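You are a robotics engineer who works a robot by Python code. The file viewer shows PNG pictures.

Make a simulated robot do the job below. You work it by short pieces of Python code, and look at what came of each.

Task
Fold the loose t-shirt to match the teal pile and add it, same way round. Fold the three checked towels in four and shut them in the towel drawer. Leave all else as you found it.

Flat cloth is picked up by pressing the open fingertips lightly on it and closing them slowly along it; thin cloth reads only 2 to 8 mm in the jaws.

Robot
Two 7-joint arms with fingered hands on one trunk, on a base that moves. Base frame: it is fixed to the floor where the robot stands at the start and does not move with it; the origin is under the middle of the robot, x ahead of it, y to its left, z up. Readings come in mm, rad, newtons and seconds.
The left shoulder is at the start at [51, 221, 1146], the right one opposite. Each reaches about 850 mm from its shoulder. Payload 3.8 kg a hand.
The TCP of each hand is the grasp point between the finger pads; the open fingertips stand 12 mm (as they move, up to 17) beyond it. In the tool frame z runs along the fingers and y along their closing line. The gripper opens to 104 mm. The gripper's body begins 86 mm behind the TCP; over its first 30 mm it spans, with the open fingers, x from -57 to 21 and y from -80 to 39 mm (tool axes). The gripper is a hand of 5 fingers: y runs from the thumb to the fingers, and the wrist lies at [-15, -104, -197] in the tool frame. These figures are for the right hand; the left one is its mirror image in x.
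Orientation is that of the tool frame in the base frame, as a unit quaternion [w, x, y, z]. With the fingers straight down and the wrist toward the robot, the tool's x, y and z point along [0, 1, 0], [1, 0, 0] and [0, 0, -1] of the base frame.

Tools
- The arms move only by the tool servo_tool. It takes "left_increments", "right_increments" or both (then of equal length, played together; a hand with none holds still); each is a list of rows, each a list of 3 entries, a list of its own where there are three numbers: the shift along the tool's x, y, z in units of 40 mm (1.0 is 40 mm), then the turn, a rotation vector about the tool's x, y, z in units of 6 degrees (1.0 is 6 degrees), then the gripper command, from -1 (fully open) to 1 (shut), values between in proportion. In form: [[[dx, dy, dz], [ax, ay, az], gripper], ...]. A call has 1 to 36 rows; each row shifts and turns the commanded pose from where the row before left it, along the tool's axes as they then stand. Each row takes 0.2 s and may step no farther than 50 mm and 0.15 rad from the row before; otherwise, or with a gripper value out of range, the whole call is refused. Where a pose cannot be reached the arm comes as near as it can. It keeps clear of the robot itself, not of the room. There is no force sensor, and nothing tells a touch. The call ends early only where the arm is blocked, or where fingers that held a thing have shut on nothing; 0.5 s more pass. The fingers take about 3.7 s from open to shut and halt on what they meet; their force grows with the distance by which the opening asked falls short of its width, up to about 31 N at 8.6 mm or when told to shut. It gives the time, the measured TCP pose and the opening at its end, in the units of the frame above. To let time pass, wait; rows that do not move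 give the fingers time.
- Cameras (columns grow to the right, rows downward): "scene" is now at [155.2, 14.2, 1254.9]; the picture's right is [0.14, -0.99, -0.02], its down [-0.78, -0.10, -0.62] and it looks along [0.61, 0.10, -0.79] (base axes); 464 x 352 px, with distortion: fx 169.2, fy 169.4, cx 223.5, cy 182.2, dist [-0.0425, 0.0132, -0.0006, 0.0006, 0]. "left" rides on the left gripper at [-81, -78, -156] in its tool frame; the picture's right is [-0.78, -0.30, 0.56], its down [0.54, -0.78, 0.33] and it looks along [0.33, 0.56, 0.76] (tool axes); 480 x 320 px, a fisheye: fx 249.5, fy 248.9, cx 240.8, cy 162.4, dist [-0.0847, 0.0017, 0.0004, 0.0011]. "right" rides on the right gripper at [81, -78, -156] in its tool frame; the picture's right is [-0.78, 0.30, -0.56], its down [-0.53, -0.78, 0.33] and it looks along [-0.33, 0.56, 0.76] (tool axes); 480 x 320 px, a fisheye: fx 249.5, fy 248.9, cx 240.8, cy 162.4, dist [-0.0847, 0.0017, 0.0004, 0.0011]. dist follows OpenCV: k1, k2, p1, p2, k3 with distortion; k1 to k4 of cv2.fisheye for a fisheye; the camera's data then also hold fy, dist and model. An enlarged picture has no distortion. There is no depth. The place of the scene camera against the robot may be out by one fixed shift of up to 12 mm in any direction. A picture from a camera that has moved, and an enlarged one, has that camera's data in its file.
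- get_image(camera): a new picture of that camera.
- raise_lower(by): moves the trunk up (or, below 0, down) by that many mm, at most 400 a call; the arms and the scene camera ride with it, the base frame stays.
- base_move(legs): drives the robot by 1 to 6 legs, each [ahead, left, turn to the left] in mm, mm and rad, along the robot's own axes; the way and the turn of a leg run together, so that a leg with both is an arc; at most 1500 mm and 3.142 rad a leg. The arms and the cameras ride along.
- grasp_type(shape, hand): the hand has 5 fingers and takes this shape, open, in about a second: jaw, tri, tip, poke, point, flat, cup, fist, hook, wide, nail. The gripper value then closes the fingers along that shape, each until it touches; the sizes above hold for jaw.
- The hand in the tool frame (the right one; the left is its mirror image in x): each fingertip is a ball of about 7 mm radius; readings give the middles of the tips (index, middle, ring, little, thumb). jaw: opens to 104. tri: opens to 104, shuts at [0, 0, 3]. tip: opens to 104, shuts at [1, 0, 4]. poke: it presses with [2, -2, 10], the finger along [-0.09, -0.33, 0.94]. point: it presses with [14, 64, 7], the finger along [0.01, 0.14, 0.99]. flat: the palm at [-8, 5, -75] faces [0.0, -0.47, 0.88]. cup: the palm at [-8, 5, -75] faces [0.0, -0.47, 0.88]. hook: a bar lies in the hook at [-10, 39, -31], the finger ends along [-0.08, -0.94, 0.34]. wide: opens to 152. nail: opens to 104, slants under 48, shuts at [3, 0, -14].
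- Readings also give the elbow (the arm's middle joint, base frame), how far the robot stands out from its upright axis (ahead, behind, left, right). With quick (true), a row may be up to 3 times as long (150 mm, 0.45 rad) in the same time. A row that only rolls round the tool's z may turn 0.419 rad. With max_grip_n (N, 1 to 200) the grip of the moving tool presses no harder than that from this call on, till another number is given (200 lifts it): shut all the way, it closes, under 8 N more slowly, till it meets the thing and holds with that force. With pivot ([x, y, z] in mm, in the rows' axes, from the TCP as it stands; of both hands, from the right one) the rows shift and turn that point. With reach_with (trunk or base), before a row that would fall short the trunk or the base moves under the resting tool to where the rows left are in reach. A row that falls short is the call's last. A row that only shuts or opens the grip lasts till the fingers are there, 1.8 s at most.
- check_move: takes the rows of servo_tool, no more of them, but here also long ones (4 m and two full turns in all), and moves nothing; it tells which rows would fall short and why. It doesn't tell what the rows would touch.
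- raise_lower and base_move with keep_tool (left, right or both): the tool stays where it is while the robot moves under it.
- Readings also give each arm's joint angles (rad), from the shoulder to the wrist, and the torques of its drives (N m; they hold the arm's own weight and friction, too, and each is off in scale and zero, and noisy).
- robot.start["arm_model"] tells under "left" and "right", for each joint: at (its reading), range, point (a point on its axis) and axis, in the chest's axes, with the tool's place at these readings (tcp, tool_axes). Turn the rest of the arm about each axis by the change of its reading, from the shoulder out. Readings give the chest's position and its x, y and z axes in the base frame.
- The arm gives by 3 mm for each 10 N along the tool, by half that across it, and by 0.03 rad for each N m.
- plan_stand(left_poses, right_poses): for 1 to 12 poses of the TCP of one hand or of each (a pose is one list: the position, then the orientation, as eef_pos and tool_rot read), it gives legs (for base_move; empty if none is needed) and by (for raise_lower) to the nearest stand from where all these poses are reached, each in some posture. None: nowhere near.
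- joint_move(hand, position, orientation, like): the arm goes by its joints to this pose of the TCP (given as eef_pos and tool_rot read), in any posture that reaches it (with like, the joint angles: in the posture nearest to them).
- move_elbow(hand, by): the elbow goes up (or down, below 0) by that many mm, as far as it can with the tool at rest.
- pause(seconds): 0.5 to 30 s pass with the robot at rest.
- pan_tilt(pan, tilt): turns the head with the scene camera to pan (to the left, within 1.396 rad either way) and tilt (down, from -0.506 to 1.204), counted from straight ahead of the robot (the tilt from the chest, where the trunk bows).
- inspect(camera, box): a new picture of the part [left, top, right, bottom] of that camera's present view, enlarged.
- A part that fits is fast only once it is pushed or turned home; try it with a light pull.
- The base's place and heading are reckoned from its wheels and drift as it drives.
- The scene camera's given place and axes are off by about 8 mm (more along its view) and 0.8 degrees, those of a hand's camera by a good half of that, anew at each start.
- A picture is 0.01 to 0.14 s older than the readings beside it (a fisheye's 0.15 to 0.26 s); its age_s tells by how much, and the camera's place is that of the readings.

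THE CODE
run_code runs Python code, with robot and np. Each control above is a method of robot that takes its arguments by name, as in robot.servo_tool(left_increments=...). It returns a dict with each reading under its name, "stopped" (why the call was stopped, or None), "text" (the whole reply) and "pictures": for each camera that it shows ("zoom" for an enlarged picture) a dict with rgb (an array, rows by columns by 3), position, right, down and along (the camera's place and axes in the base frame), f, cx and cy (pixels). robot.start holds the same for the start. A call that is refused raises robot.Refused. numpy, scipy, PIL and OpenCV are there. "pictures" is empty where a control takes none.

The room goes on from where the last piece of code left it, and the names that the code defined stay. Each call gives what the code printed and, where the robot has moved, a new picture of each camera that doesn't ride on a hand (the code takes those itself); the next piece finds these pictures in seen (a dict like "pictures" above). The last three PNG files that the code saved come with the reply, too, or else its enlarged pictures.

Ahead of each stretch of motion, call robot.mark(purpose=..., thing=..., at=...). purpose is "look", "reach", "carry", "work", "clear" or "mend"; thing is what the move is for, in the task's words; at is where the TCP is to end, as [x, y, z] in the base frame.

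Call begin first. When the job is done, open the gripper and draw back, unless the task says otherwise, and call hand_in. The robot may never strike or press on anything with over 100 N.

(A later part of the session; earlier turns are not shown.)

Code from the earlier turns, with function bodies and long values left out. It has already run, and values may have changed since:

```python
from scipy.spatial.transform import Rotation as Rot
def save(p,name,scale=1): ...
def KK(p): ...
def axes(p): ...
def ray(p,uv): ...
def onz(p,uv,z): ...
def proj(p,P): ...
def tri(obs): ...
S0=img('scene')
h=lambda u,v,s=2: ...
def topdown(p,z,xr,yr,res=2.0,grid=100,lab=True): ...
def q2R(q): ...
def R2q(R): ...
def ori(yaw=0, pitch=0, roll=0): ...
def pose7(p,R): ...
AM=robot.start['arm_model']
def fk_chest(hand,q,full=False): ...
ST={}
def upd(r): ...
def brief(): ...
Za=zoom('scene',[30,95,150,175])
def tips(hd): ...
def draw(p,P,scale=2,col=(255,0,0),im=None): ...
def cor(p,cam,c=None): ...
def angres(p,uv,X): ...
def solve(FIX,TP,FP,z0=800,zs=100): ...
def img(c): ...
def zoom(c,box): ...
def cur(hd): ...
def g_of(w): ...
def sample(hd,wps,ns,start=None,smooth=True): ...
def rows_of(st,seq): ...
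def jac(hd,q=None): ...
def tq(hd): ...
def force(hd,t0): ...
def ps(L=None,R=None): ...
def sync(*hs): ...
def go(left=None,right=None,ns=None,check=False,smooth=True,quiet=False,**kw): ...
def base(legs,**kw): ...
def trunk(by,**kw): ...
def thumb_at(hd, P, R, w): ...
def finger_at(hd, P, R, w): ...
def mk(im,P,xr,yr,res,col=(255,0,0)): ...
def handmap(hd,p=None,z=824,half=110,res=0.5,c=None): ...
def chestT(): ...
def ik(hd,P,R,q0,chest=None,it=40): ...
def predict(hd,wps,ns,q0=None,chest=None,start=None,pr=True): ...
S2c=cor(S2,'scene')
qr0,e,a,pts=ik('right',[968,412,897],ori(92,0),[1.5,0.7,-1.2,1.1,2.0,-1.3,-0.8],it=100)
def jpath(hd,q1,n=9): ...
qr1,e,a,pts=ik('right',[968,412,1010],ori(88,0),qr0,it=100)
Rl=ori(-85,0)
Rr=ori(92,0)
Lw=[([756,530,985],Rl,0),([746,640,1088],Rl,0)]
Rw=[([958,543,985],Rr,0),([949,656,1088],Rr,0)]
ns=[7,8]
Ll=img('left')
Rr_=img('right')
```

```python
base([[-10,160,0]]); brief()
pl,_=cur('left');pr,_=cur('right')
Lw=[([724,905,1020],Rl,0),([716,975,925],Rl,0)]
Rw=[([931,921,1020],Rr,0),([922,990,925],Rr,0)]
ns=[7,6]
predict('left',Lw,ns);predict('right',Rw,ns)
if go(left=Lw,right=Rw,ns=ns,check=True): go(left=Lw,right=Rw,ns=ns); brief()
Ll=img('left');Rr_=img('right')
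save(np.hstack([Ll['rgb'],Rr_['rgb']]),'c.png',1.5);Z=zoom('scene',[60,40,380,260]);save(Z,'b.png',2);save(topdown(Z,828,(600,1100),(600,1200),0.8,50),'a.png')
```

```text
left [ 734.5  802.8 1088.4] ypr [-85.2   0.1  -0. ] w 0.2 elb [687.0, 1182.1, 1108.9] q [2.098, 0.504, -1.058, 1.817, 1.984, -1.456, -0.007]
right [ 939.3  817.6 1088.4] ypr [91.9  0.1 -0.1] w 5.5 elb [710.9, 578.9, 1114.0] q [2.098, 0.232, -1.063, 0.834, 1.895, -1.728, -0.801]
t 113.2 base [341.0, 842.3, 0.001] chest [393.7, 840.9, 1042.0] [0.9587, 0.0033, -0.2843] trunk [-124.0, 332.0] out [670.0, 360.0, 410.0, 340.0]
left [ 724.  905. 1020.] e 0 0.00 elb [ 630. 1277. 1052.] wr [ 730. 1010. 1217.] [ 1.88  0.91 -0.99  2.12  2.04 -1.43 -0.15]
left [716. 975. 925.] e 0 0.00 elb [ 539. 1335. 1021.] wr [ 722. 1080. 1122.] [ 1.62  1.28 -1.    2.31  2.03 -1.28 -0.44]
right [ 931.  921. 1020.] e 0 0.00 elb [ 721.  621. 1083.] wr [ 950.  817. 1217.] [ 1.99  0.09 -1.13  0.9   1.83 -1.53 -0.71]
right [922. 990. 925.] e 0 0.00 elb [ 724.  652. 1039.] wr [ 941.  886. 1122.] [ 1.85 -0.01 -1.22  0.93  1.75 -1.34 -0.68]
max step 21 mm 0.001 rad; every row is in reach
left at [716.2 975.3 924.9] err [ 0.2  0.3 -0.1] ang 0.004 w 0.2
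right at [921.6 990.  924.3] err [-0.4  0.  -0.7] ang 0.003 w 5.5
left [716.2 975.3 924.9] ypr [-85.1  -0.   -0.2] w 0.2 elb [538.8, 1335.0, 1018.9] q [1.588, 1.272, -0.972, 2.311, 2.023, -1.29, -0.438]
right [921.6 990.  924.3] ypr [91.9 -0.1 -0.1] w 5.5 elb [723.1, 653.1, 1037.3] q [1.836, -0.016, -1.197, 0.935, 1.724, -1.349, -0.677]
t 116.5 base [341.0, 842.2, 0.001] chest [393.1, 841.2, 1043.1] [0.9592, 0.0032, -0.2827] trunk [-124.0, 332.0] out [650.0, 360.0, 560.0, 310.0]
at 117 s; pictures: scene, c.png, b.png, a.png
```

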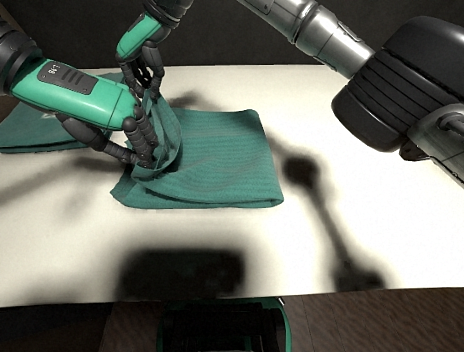

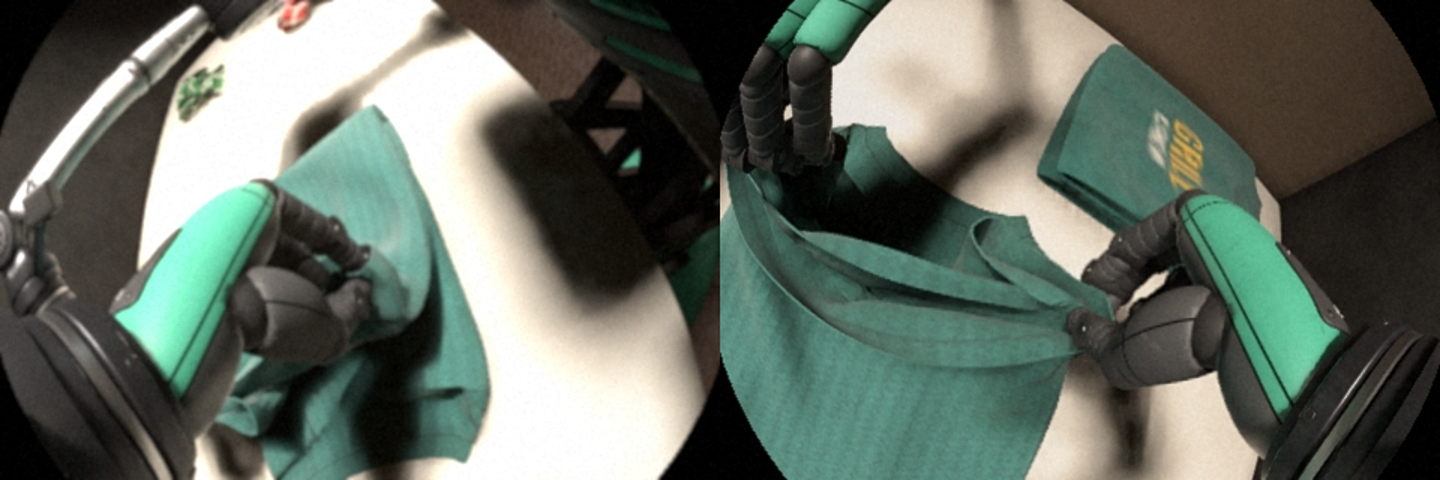

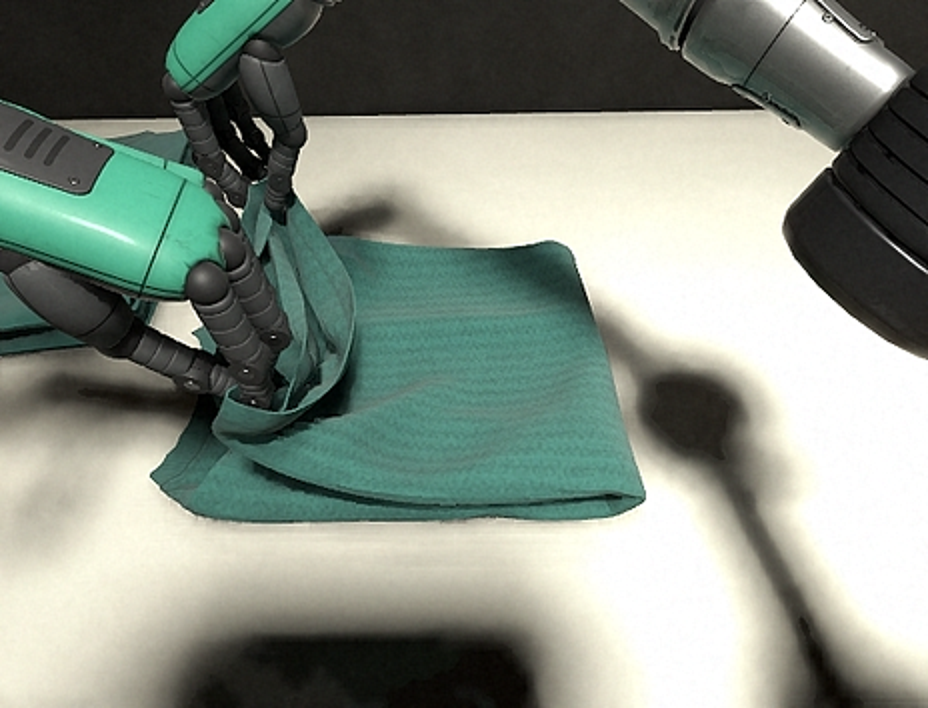

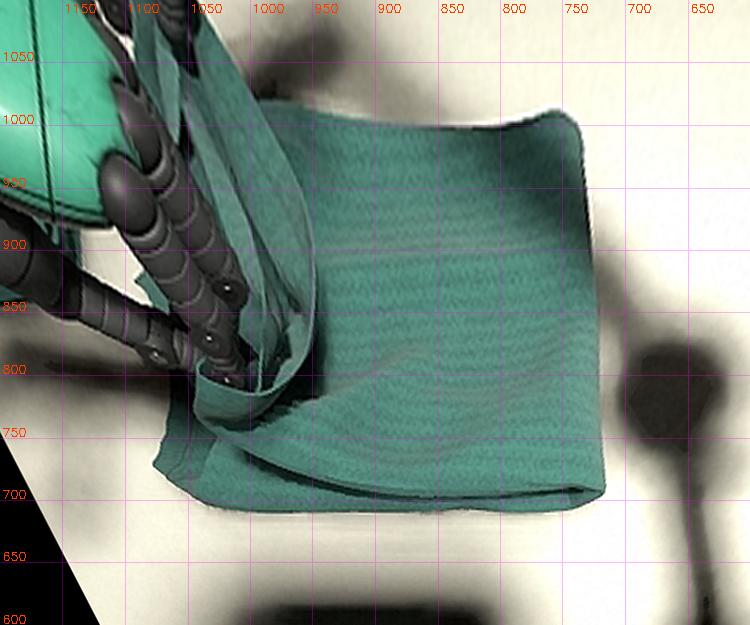

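```python
Lw=[([712,1024,860],ori(-85,14),0),([711,1037,861],ori(-85,10),30),([707,1085,872],ori(-85,4),30),([712,1090,915],ori(-85,0),34)]
Rw=[([916,1038,858],ori(92,-8),0),([915,1053,859],ori(92,-4),30),([911,1100,868],ori(92,10),30),([908,1085,915],ori(88,8),34)]
ns=[6,6,5,3]
predict('left',Lw,ns);predict('right',Rw,ns)
if go(left=Lw,right=Rw,ns=ns,check=True): go(left=Lw,right=Rw,ns=ns); brief()
Ll=img('left');Rr_=img('right')
save(np.hstack([Ll['rgb'],Rr_['rgb']]),'c.png',1.5);Z=zoom('scene',[60,60,330,250]);save(Z,'b.png',2);save(topdown(Z,835,(600,1100),(600,1200),0.8,50),'a.png')
```

```text
left [ 712. 1024.  860.] e 0 0.00 elb [ 440. 1356. 1042.] wr [ 714. 1174. 1026.] [ 1.34  1.65 -1.08  2.32  2.33 -0.97 -1.07]
left [ 711. 1037.  861.] e 0 0.00 elb [ 439. 1356. 1044.] wr [ 714. 1175. 1037.] [ 1.35  1.65 -1.06  2.32  2.27 -1.03 -1.01]
left [ 707. 1085.  872.] e 0 0.00 elb [ 419. 1355. 1055.] wr [ 711. 1204. 1062.] [ 1.38  1.73 -1.02  2.27  2.27 -1.17 -1.04]
left [ 712. 1090.  915.] e 0 0.00 elb [ 437. 1355. 1049.] wr [ 718. 1195. 1112.] [ 1.44  1.65 -0.91  2.23  2.25 -1.33 -0.89]
right [ 916. 1038.  858.] e 0 0.00 elb [ 705.  729. 1031.] wr [ 934.  963. 1068.] [ 1.82 -0.28 -1.3   0.62  1.66 -1.33 -0.74]
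right [ 915. 1053.  859.] e 0 0.00 elb [ 705.  729. 1026.] wr [ 933.  963. 1063.] [ 1.8  -0.28 -1.28  0.63  1.67 -1.28 -0.75]
right [ 911. 1100.  868.] e 0 0.00 elb [ 704.  727. 1007.] wr [ 931.  963. 1044.] [ 1.72 -0.28 -1.19  0.66  1.72 -1.11 -0.81]
right [ 908. 1085.  915.] e 0 0.00 elb [ 713.  706. 1028.] wr [ 918.  954. 1096.] [ 1.8  -0.2  -1.2   0.81  1.7  -1.14 -0.61]
max step 22 mm 0.049 rad; every row is in reach
left at [ 711.2 1090.9  915.5] err [-0.8  0.9  0.5] ang 0.003 w 32.9
right at [ 908.  1084.8  914.5] err [ 0.  -0.2 -0.5] ang 0.002 w 33.6
left [ 711.2 1090.9  915.5] ypr [-84.8   0.1  -0. ] w 32.9 elb [434.9, 1355.1, 1048.0] q [1.433, 1.658, -0.885, 2.236, 2.258, -1.332, -0.894]
right [ 908.  1084.8  914.5] ypr [87.9  7.9  0. ] w 33.6 elb [714.0, 699.0, 1054.1] q [1.93, -0.166, -1.445, 0.815, 1.984, -1.04, -0.641]
t 121.5 base [341.0, 842.2, 0.001] chest [393.9, 841.1, 1041.3] [0.9585, 0.0032, -0.2851] trunk [-124.0, 332.0] out [630.0, 360.0, 580.0, 310.0]
at 121 s; pictures: scene, c.png, b.png, a.png
```

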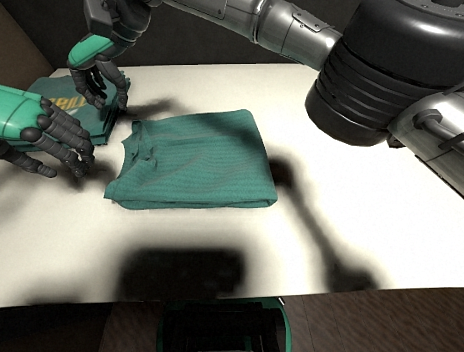

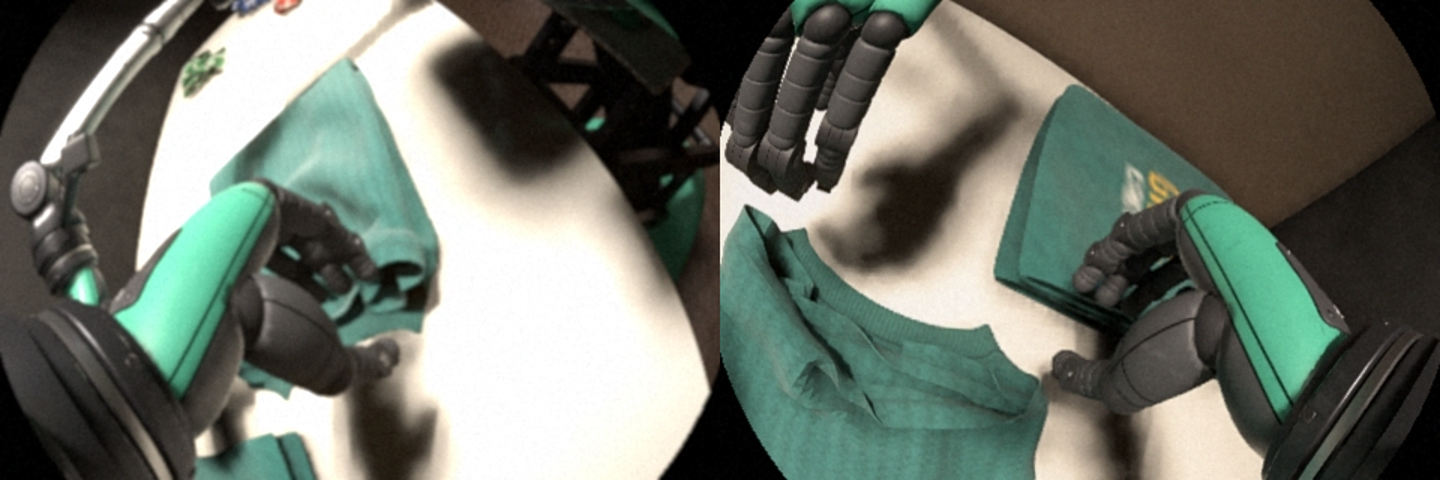

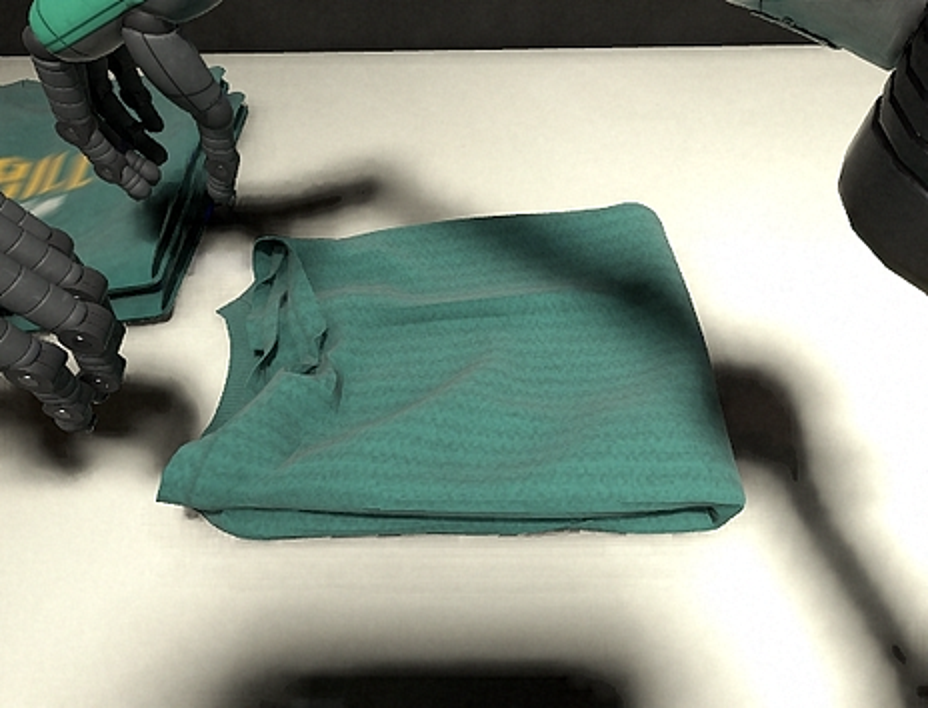

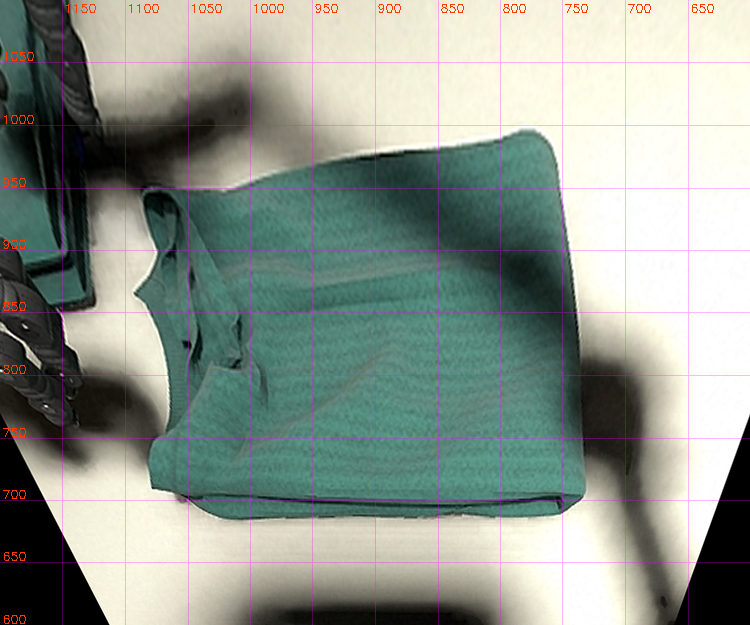

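```python
# wall: floor line in S2, wall corner line from two views
print('floor line',onz(S2c,[(107.5,260),(116,236),(101,288),(96,304),(80,350)],0).round().tolist())
Zac=cor(Za,'scene')
def vline(p,uv): 
    v=ray(p,uv);o=p['position'];return o[:2],v[:,:2].mean(0)/np.linalg.norm(v[:,:2].mean(0))
o1,d1=vline(Zac,[h(277,0),h(385,158)]);o2,d2=vline(cor(S0,'scene'),[h(0,55),h(78,160)])
print(np.degrees(np.arctan2(d1[1],d1[0])),np.degrees(np.arctan2(d2[1],d2[0])));t=np.linalg.solve(np.c_[d1,-d2],o2-o1);print('corner',o1+d1*t[0], 'at x=1305',o1+d1*(1305-o1[0])/d1[0])
CH100=(np.array([52.,0,1042]),Rot.from_euler('y',16.5,degrees=True).as_matrix())
def chest_at(x,y,hd=0,ch=CH100):
    Rz=Rot.from_euler('z',hd,degrees=True).as_matrix();return np.array([x,y,0])+Rz@ch[0],Rz@ch[1]
def postures(hd,P,R,chest,n=60,seed=0):
    rng=np.random.default_rng(seed);rg=np.array(AM[hd]['range']);out=[]
    for i in range(n):
        q0=np.array([rng.uniform(0,2.4),rng.uniform(-0.2,1.5),rng.uniform(-2,1),rng.uniform(.5,2.3),rng.uniform(-1,2.5),rng.uniform(-1.8,-.3),rng.uniform(-2,2)])
        q,e,a,pts=ik(hd,P,R,q0,chest,60)
        if e<1 and a<.01 and q[5]<0 and q[1]<1.7: out.append((q,pts))
    out.sort(key=lambda o:o[1][3][2]);return out
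for nm,hd,P,R,ch in (('pickL','left',[905,1040,832],ori(-79,15),chest_at(356,1000)),('pickR','right',[722,1035,832],ori(-55,15),chest_at(356,1000)),
   ('topL','left',[860,1365,1195],ori(12,30),chest_at(440,1070,8)),('topR','right',[880,1180,1195],ori(36,30),chest_at(440,1070,8)),
   ('endL','left',[1180,1398,885],ori(12,5),chest_at(440,1070,8)),('endR','right',[1200,1215,885],ori(36,10),chest_at(440,1070,8))):
    o=postures(hd,P,R,ch,25);print(nm,len(o))
    for q,pts in o[::max(1,len(o)//4)]: print('   ',q.round(2),'elb',pts[3].round(),'wr',pts[5].round())
```

```text
floor line [[692.0, 1499.0, 0.0], [872.0, 1506.0, 0.0], [518.0, 1469.0, 0.0], [432.0, 1463.0, 0.0], [230.0, 1453.0, 0.0]]
40.242427903444735 52.62501384999862
corner [1281.132 1490.807] at x=1305 [1305.    1511.008]
pickL 20
    [ 0.85 -0.01 -0.08  1.74  0.94 -1.81 -0.83] elb [ 627. 1217.  800.] wr [ 891. 1192.  996.]
    [ 0.86 -0.31  0.15  1.74  0.6  -2.   -1.04] elb [ 623. 1136.  812.] wr [ 891. 1192.  996.]
    [ 0.97  0.43 -0.45  1.74  1.35 -1.44 -0.66] elb [ 637. 1332.  838.] wr [ 891. 1192.  996.]
    [ 1.75  0.86 -1.54  1.74  2.07 -0.78 -0.76] elb [ 657. 1424. 1010.] wr [ 891. 1192.  996.]
pickR 10
    [ 2.25 -0.2  -1.86  1.89  1.66 -2.01  2.92] elb [ 709.  863. 1131.] wr [ 623. 1151.  996.]
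    [ 2.26 -0.2  -1.87  1.89  1.67 -2.    2.92] elb [ 708.  864. 1133.] wr [ 623. 1151.  996.]
    [ 2.28 -0.2  -1.87  1.89  1.68 -1.98  2.92] elb [ 705.  866. 1138.] wr [ 623. 1151.  996.]
    [ 2.36 -0.23 -1.91  1.89  1.74 -1.91  2.9 ] elb [ 694.  873. 1157.] wr [ 623. 1151.  996.]
    [ 2.43 -0.25 -1.94  1.89  1.79 -1.85  2.89] elb [ 684.  879. 1171.] wr [ 623. 1151.  996.]
topL 15
    [ 1.86  0.9  -0.43  2.21  1.04 -2.01  0.83] elb [ 656. 1548. 1058.] wr [ 672. 1340. 1314.]
    [ 1.87  0.91 -0.44  2.21  1.05 -2.    0.83] elb [ 654. 1549. 1059.] wr [ 672. 1340. 1314.]
    [ 1.92  0.97 -0.51  2.21  1.1  -1.95  0.86] elb [ 639. 1557. 1067.] wr [ 672. 1340. 1314.]
    [ 1.99  1.04 -0.6   2.21  1.16 -1.88  0.89] elb [ 622. 1564. 1077.] wr [ 672. 1340. 1314.]
    [ 2.2   1.15 -0.85  2.21  1.25 -1.76  0.94] elb [ 587. 1573. 1097.] wr [ 672. 1340. 1314.]
topR 17
    [ 1.8   0.01 -0.52  2.    0.65 -2.    0.68] elb [ 849.  916. 1038.] wr [ 736. 1057. 1314.]
    [ 1.91  0.19 -0.65  2.    0.85 -1.87  0.83] elb [ 851.  867. 1070.] wr [ 736. 1057. 1314.]
    [ 2.03  0.32 -0.77  2.    0.99 -1.75  0.93] elb [ 843.  830. 1100.] wr [ 736. 1057. 1314.]
    [ 2.19  0.45 -0.94  2.    1.14 -1.58  1.02] elb [ 824.  793. 1137.] wr [ 736. 1057. 1314.]
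    [ 2.97  0.62 -1.73  2.    1.58 -0.99  1.15] elb [ 697.  735. 1256.] wr [ 736. 1057. 1314.]
endL 25
    [ 1.38 -0.    0.03  1.04 -0.06 -1.4   0.04] elb [ 769. 1340.  923.] wr [1058. 1387. 1072.]
    [ 1.43  0.25 -0.41  1.04  0.34 -1.37  0.27] elb [ 758. 1400.  937.] wr [1058. 1387. 1072.]
    [ 1.52  0.39 -0.71  1.04  0.59 -1.3   0.41] elb [ 752. 1432.  961.] wr [1058. 1387. 1072.]
    [ 1.67  0.51 -1.06  1.04  0.85 -1.2   0.53] elb [ 745. 1456.  996.] wr [1058. 1387. 1072.]
    [ 2.23  0.48 -2.16  1.04  1.61 -0.79  0.71] elb [ 738. 1451. 1113.] wr [1058. 1387. 1072.]
endR 25
    [ 1.49 -0.26 -0.17  0.77  0.2  -1.17 -0.15] elb [819. 981. 957.] wr [1098. 1122. 1061.]
    [ 1.49 -0.39  0.12  0.77 -0.06 -1.18 -0.27] elb [ 806. 1006.  960.] wr [1098. 1122. 1061.]
    [ 1.59 -0.06 -0.69  0.76  0.65 -1.08  0.05] elb [838. 939. 975.] wr [1098. 1122. 1061.]
    [ 1.76  0.07 -1.19  0.76  1.09 -0.94  0.19] elb [ 849.  912. 1013.] wr [1098. 1122. 1061.]
    [ 2.06  0.07 -1.93  0.76  1.78 -0.68  0.24] elb [ 846.  911. 1079.] wr [1098. 1122. 1061.]
at 121 s; pictures: none, as the robot has not moved
```

```python
def pk(C,hd,u,v,z):
    a=np.radians(hd);return np.array([C[0]+u*np.cos(a)-v*np.sin(a),C[1]+u*np.sin(a)+v*np.cos(a),z])
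C0=np.array([835,908.]);C1=np.array([930,880.])
Lw=[([770,1072,915],ori(-82,0),44),(pk(C0,95,80,-58,875),ori(-72,0),60),(pk(C0,95,80,-58,836),ori(-72,0),60)]
Rw=[([850,905,905],ori(42,4),44),(pk(C0,95,-92,62,875),ori(-8,0),60),(pk(C0,95,-92,62,835),ori(-8,0),60)]
ns=[8,8,5]
Lr=[];Rr_w=[]
for t in (0.15,0.5,0.85,1.0):
    Cc=C0+(C1-C0)*t;hd=95+65*t
    Lr.append((pk(Cc,hd,80+2*t,-58-2*t,836),ori(-72+65*t,0),60));Rr_w.append((pk(Cc,hd,-92-2*t,62+2*t,835),ori(-8+65*t,0),60))
nr=[4,6,6,4]
predict('left',Lw+Lr,ns+nr);predict('right',Rw+Rr_w,ns+nr);go(left=Lw,right=Rw,ns=ns,check=True)
```

```text
left [ 770. 1072.  915.] e 0 0.00 elb [ 503. 1347. 1019.] wr [ 770. 1177. 1112.] [ 1.45  1.4  -0.88  2.08  2.09 -1.38 -0.75]
left [886. 993. 875.] e 0 0.00 elb [ 614. 1286.  981.] wr [ 868. 1097. 1072.] [ 1.51  0.95 -1.02  1.77  1.74 -1.3  -0.52]
left [886. 993. 836.] e 0 0.00 elb [ 608. 1288.  968.] wr [ 868. 1097. 1033.] [ 1.45  0.97 -1.05  1.78  1.71 -1.23 -0.55]
left [885. 996. 836.] e 0 0.00 elb [ 597. 1298.  972.] wr [ 850. 1096. 1033.] [ 1.44  1.02 -1.06  1.86  1.61 -1.16 -0.35]
left [880. 994. 836.] e 0 0.00 elb [ 585. 1307.  978.] wr [ 809. 1072. 1033.] [ 1.45  1.07 -1.1   2.03  1.31 -1.12  0.23]
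left [874. 977. 836.] e 0 0.00 elb [ 603. 1293.  973.] wr [ 779. 1021. 1033.] [ 1.47  0.99 -1.14  2.14  0.99 -1.31  0.81]
left [873. 964. 836.] e 0 0.00 elb [ 621. 1278.  968.] wr [ 772.  992. 1033.] [ 1.49  0.91 -1.16  2.15  0.88 -1.45  1.03]
right [850. 905. 905.] e 0 0.00 elb [ 679.  502. 1138.] wr [ 772.  815. 1094.] [ 2.3   0.51 -1.83  1.96  1.39 -0.87  0.87]
right [781. 811. 875.] e 0 0.00 elb [ 661.  495. 1166.] wr [ 676.  811. 1072.] [ 2.43  0.54 -1.91  2.29  1.3  -1.42  1.91]
right [781. 811. 835.] e 0 0.00 elb [ 673.  504. 1151.] wr [ 676.  811. 1032.] [ 2.37  0.5  -1.98  2.3   1.18 -1.39  1.98]
right [813. 799. 835.] e 0 0.00 elb [ 661.  474. 1142.] wr [ 709.  780. 1032.] [ 2.37  0.62 -2.03  2.26  1.12 -1.23  1.73]
right [889. 782. 835.] e 0 0.00 elb [ 650.  446. 1123.] wr [ 800.  725. 1032.] [ 2.32  0.73 -2.07  2.02  1.24 -0.85  1.03]
right [965. 782. 835.] e 0 0.00 elb [ 676.  467. 1091.] wr [ 906.  696. 1032.] [ 2.15  0.65 -1.95  1.58  1.76 -0.72  0.07]
right [996. 788. 835.] e 0 0.00 elb [ 694.  491. 1068.] wr [ 952.  692. 1032.] [ 2.03  0.56 -1.83  1.33  1.96 -0.82 -0.33]
max step 28 mm 0.109 rad; every row is in reach
at 121 s; pictures: scene
```

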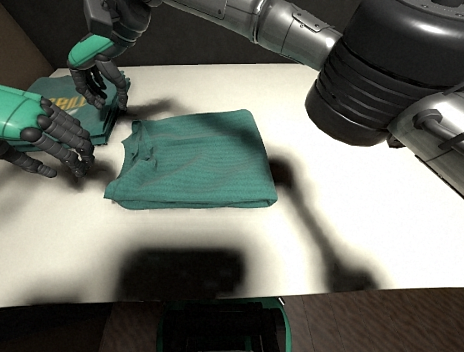

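```python
robot.mark(purpose='work',thing='loose t-shirt',at=Lr[-1][0].tolist())
go(left=Lw,right=Rw,ns=ns)
el=cur('left')[0][2]-836;er=cur('right')[0][2]-835;print(el,er)
Z=zoom('scene',[60,60,330,250]);save(Z,'b.png',2);save(np.hstack([img('left')['rgb'],img('right')['rgb']]),'c.png',1.5)
```

```text
left at [885.2 993.  838.3] err [-0.6  0.2  2.3] ang 0.001 w 60.5
right at [780.8 811.5 840.1] err [-0.5  0.6  5.1] ang 0.004 w 59.0
2.2999999999999545 5.100000000000023
at 127 s; pictures: scene, b.png, c.png
```

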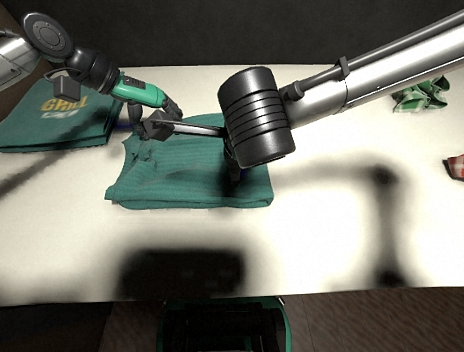

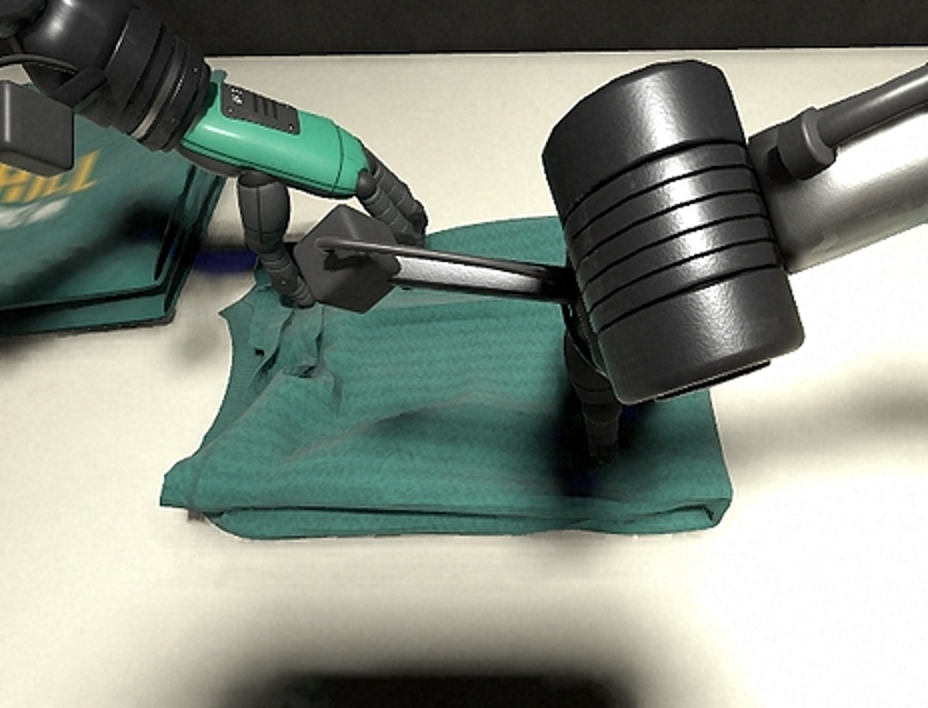

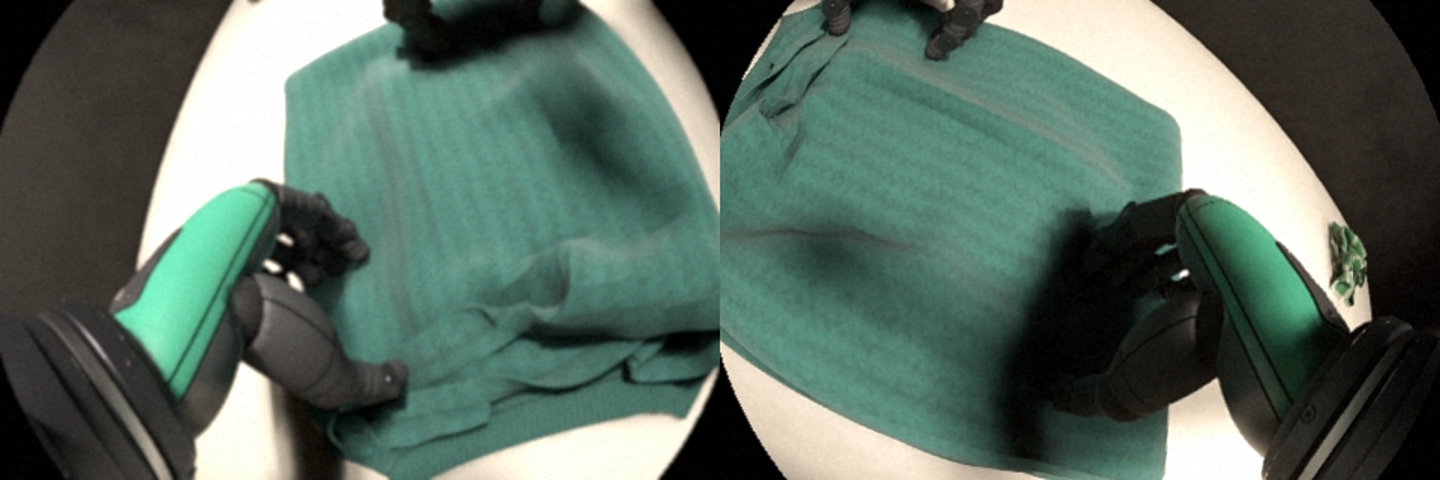

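```python
Lr=[(p-[0,0,1.5],R,w) for p,R,w in Lr]
if go(left=Lr,right=Rr_w,ns=nr,check=True): go(left=Lr,right=Rr_w,ns=nr); brief()
Z=zoom('scene',[60,40,380,260]);save(Z,'b.png',2);save(np.hstack([img('left')['rgb'],img('right')['rgb']]),'c.png',1.5);save(topdown(Z,832,(650,1200),(600,1200),0.8,50),'a.png')
```

```text
max step 14 mm 0.066 rad; every row is in reach
left at [873.1 965.7 838.7] err [-0.4  1.3  4.2] ang 0.010 w 44.4
right at [993.5 789.3 840.3] err [-2.9  1.6  5.3] ang 0.003 w 50.4
left [873.1 965.7 838.7] ypr [-6.9  0.6  0.1] w 44.4 elb [620.0, 1280.1, 976.0] q [1.527, 0.927, -1.203, 2.155, 0.894, -1.428, 1.044]
right [993.5 789.3 840.3] ypr [57.1 -0.1  0.1] w 50.4 elb [693.9, 492.1, 1069.0] q [2.035, 0.555, -1.819, 1.333, 1.953, -0.84, -0.328]
t 131.3 base [341.0, 842.2, 0.001] chest [391.8, 841.3, 1041.4] [0.9591, 0.0032, -0.2831] trunk [-124.0, 332.0] out [720.0, 360.0, 510.0, 420.0]
at 132 s; pictures: scene, b.png, c.png, a.png
```

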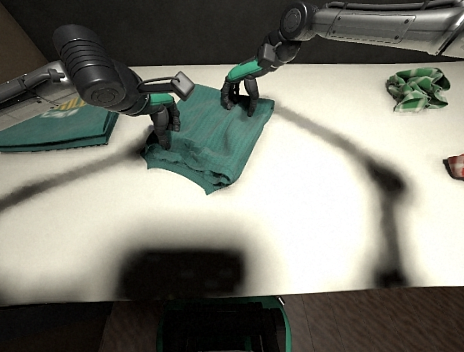

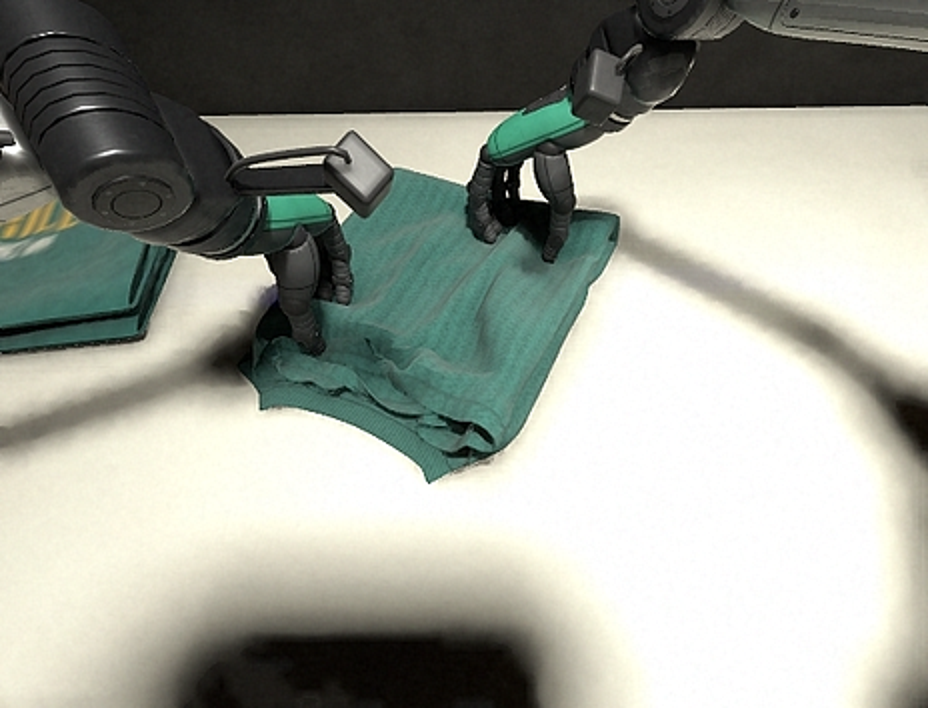

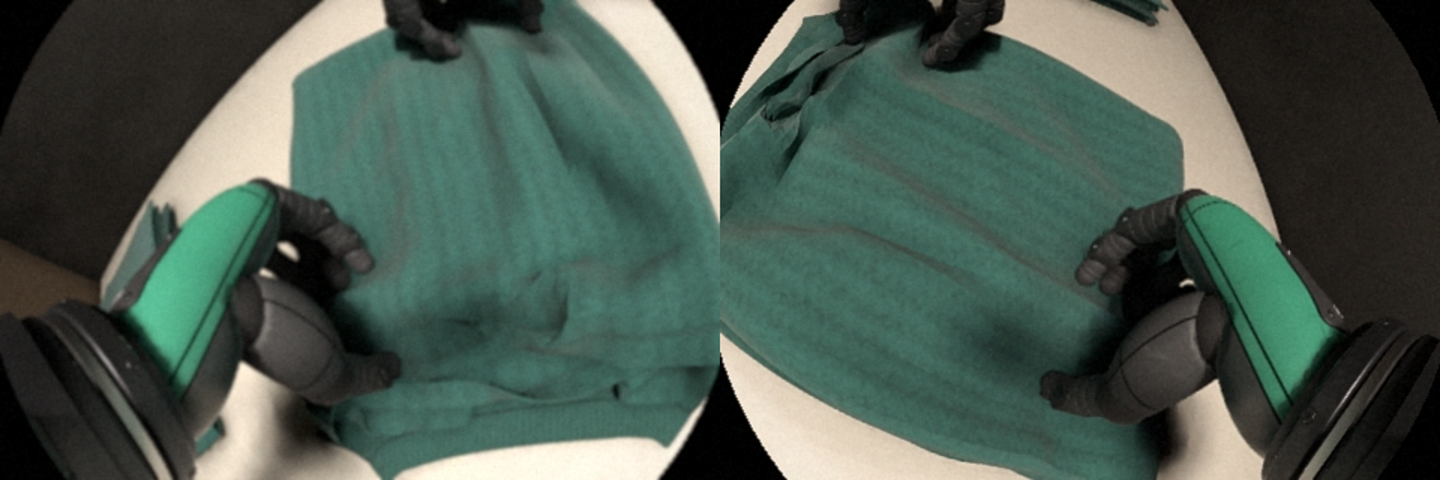

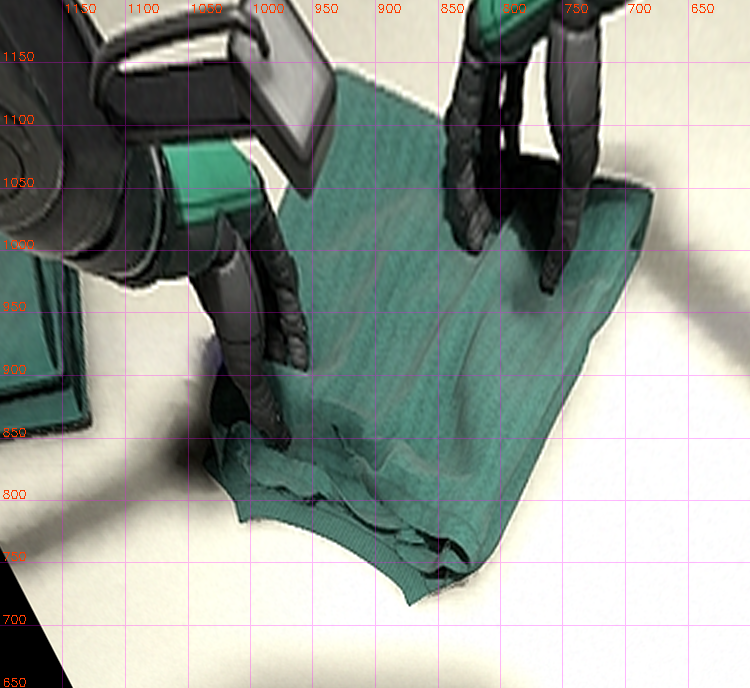

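```python
robot.mark(purpose='reach',thing='loose t-shirt',at=[832,1000,836])
Lw=[([873,966,885],ori(-8,0),60),([835,1000,882],ori(-25,8),62)]
Rw=[([990,790,885],ori(55,0),60),([772,838,882],ori(20,8),62)]
ns=[3,10]
predict('left',Lw,ns);predict('right',Rw,ns)
if go(left=Lw,right=Rw,ns=ns,check=True): go(left=Lw,right=Rw,ns=ns); brief()
Ll=img('left');Rr_=img('right')
save(np.hstack([handmap('left',Ll,830),handmap('right',Rr_,830)]),'a.png')
save(np.hstack([Ll['rgb'],Rr_['rgb']]),'c.png',1.5);save(zoom('scene',[100,70,300,222]),'b.png',2)
```

```text
left [873. 966. 885.] e 0 0.00 elb [ 626. 1277.  993.] wr [ 772.  995. 1082.] [ 1.61  0.91 -1.14  2.13  1.01 -1.5   0.99]
left [ 835. 1000.  882.] e 0 0.00 elb [ 537. 1334. 1004.] wr [ 723. 1069. 1063.] [ 1.49  1.27 -1.07  2.35  1.13 -1.11  0.69]
right [990. 790. 885.] e 0 0.00 elb [ 686.  489. 1091.] wr [ 942.  696. 1082.] [ 2.12  0.57 -1.81  1.36  1.95 -0.89 -0.25]
right [772. 838. 882.] e 0 0.00 elb [ 637.  470. 1176.] wr [ 654.  779. 1063.] [ 2.52  0.63 -2.    2.42  1.07 -1.08  1.64]
max step 37 mm 0.063 rad; every row is in reach
left at [ 834.7 1000.8  882.3] err [-0.3  0.8  0.3] ang 0.004 w 61.9
right at [771.  838.  882.4] err [-1.   0.   0.4] ang 0.004 w 60.2
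left [ 834.7 1000.8  882.3] ypr [-25.1   8.1   0.1] w 61.9 elb [536.9, 1335.0, 1004.3] q [1.475, 1.276, -1.058, 2.358, 1.122, -1.114, 0.684]
right [771.  838.  882.4] ypr [20.   8.2 -0.1] w 60.2 elb [638.0, 470.1, 1176.9] q [2.522, 0.632, -2.005, 2.429, 1.059, -1.089, 1.651]
t 135.4 base [341.0, 842.3, 0.001] chest [392.8, 841.6, 1042.8] [0.9592, 0.003, -0.2827] trunk [-124.0, 332.0] out [560.0, 360.0, 560.0, 440.0]
at 136 s; pictures: scene, a.png, c.png, b.png
```

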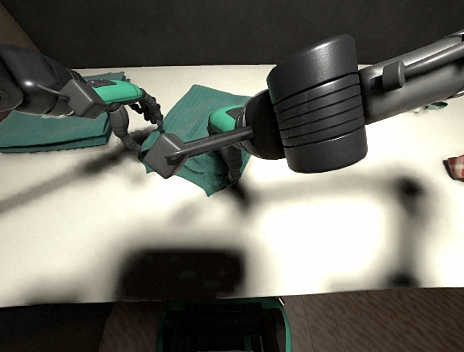

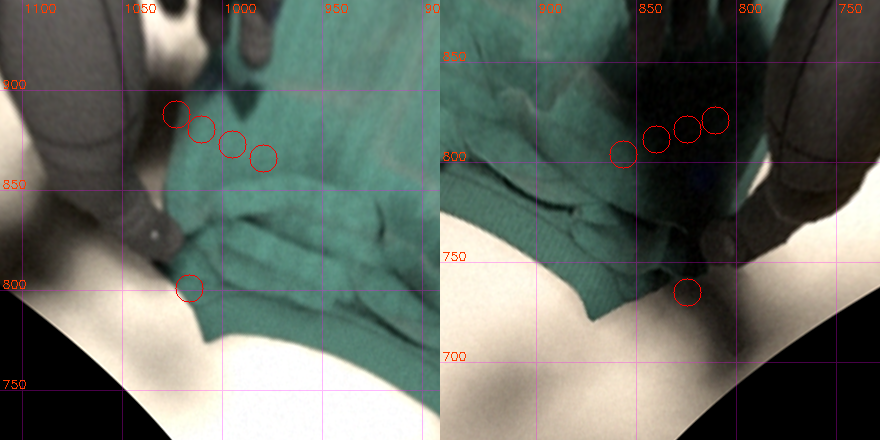

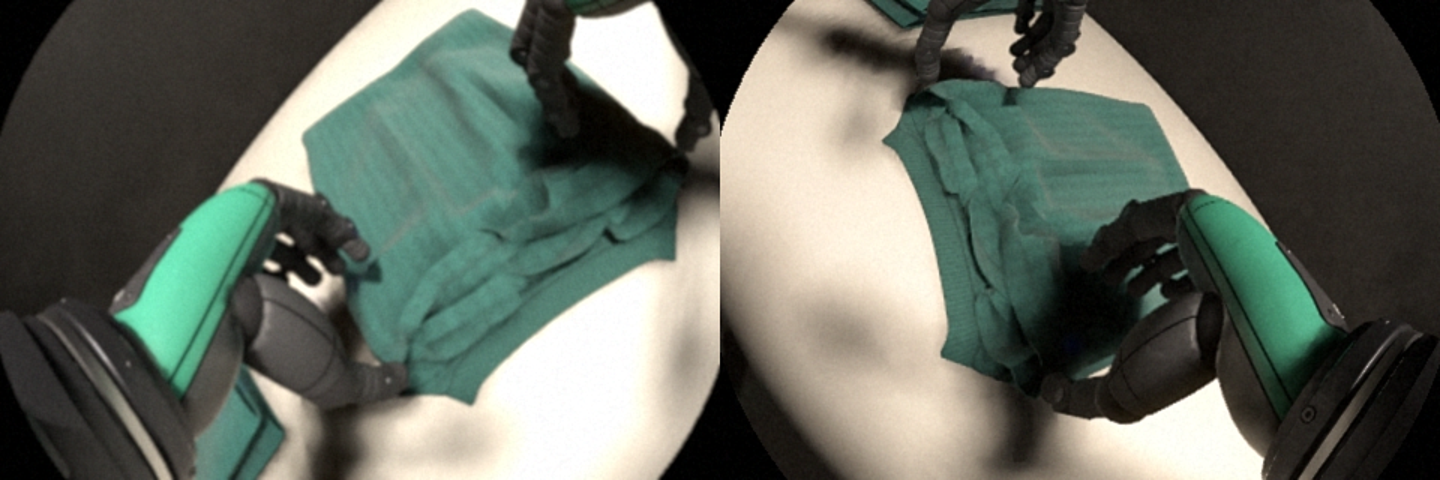

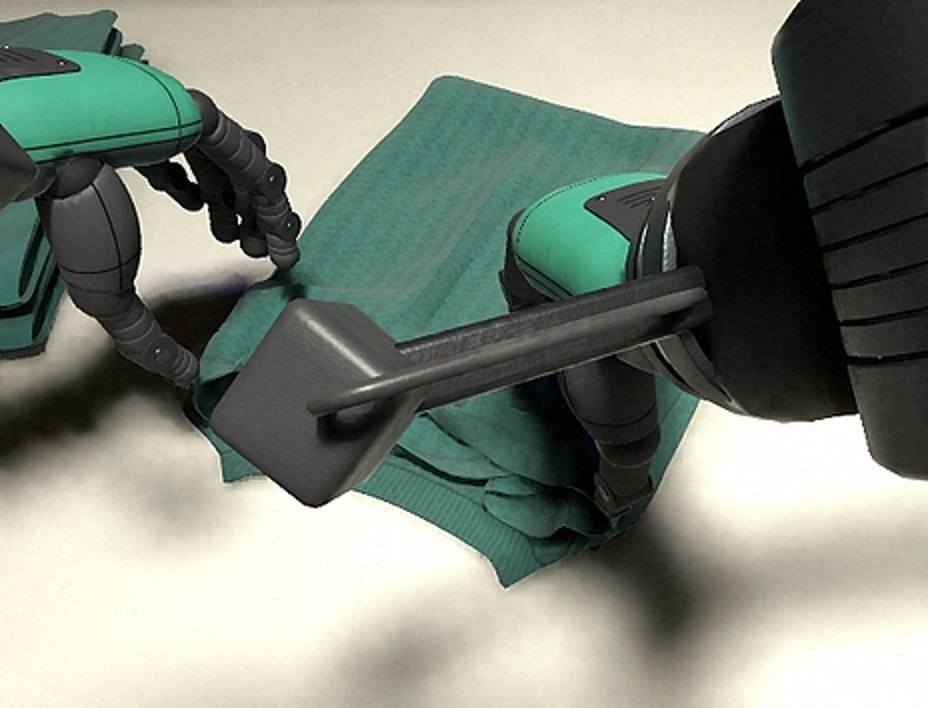

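```python
def dirv(a): a=np.radians(a);return np.array([np.cos(a),np.sin(a),0])
pl=np.array([832,995,0.]);pr=np.array([777,842,0.]);dl=dirv(-25);dr=dirv(20);zz=lambda z:np.array([0,0,z])
robot.mark(purpose='carry',thing='loose t-shirt',at=[1140,1385,885])
Lw=[(pl+zz(832),ori(-25,5),62),(pl+dl*19+zz(831.5),ori(-25,14),20),(pl+dl*24+zz(830.5),ori(-25,18),0),(None,None,0),(pl+dl*24+dirv(-24)*20+zz(895),ori(-25,18),0)]
Rw=[(pr+zz(831.5),ori(20,5),62),(pr+dr*19+zz(831),ori(20,14),20),(pr+dr*24+zz(830),ori(20,18),0),(None,None,0),(pr+dr*24+dirv(-24)*20+zz(895),ori(20,18),0)]
ns=[5,9,4,4,5]
predict('left',Lw,ns);predict('right',Rw,ns)
if go(left=Lw,right=Rw,ns=ns,check=True,smooth=False): go(left=Lw,right=Rw,ns=ns,smooth=False); brief()
Ll=img('left');Rr_=img('right');print(ST['left_fingertips'],ST['right_fingertips'])
save(np.hstack([Ll['rgb'],Rr_['rgb']]),'c.png',2);save(zoom('scene',[100,70,300,222]),'b.png',2)
```

```text
left [832. 995. 832.] e 0 0.00 elb [ 543. 1330.  989.] wr [ 728. 1060. 1019.] [ 1.4   1.24 -1.13  2.34  1.01 -1.09  0.72]
left [849. 987. 832.] e 0 0.00 elb [ 533. 1334.  986.] wr [ 720. 1064.  998.] [ 1.33  1.27 -1.15  2.36  0.81 -0.93  0.81]
left [854. 985. 830.] e 0 0.00 elb [ 526. 1336.  985.] wr [ 715. 1066.  986.] [ 1.29  1.29 -1.15  2.38  0.7  -0.85  0.87]
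left [854. 985. 830.] e 0 0.00 elb [ 526. 1336.  985.] wr [ 715. 1066.  986.] [ 1.29  1.29 -1.15  2.38  0.7  -0.85  0.87]
left [872. 977. 895.] e 0 0.00 elb [ 552. 1327.  993.] wr [ 733. 1058. 1050.] [ 1.44  1.21 -1.07  2.32  0.92 -0.99  0.77]
right [777. 842. 832.] e 0 0.00 elb [ 661.  488. 1157.] wr [ 668.  786. 1019.] [ 2.41  0.56 -2.08  2.37  0.95 -1.06  1.7 ]
right [795. 848. 831.] e 0 0.00 elb [ 668.  490. 1146.] wr [660. 783. 997.] [ 2.36  0.55 -2.11  2.4   0.69 -1.11  1.84]
right [800. 850. 830.] e 0 0.00 elb [ 672.  491. 1139.] wr [654. 781. 985.] [ 2.34  0.55 -2.13  2.41  0.56 -1.15  1.9 ]
right [800. 850. 830.] e 0 0.00 elb [ 672.  491. 1139.] wr [654. 781. 985.] [ 2.34  0.55 -2.13  2.41  0.56 -1.15  1.9 ]
right [818. 842. 895.] e 0 0.00 elb [ 641.  468. 1170.] wr [ 672.  773. 1050.] [ 2.5   0.64 -2.06  2.39  0.81 -1.06  1.72]
max step 14 mm 0.017 rad; every row is in reach
left at [872.4 977.  895.6] err [0.4 0.3 0.6] ang 0.003 w 9.6
right at [818.1 842.1 895.5] err [0.3 0.  0.5] ang 0.005 w 7.0
left [872.4 977.  895.6] ypr [-25.1  17.9  -0.1] w 9.6 elb [551.2, 1328.0, 996.1] q [1.457, 1.216, -1.084, 2.32, 0.93, -0.981, 0.77]
right [818.1 842.1 895.5] ypr [20.  18.3 -0. ] w 7.0 elb [642.0, 466.9, 1168.1] q [2.487, 0.644, -2.047, 2.388, 0.806, -1.066, 1.719]
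t 142.4 base [341.0, 842.2, 0.001] chest [393.0, 841.2, 1043.0] [0.9592, 0.0032, -0.2828] trunk [-124.0, 332.0] out [580.0, 360.0, 560.0, 440.0]
[[-0.5, 15.4, 3.9], [10.3, 13.0, 4.1], [28.0, 9.7, 1.8], [43.8, 9.0, -11.9], [-2.3, -2.0, -0.8]] [[1.9, 14.9, 4.3], [-11.2, 12.5, 4.8], [-27.0, 6.7, -1.7], [-42.7, 8.5, -12.1], [2.2, -4.1, 0.4]]
at 144 s; pictures: scene, c.png, b.png
```

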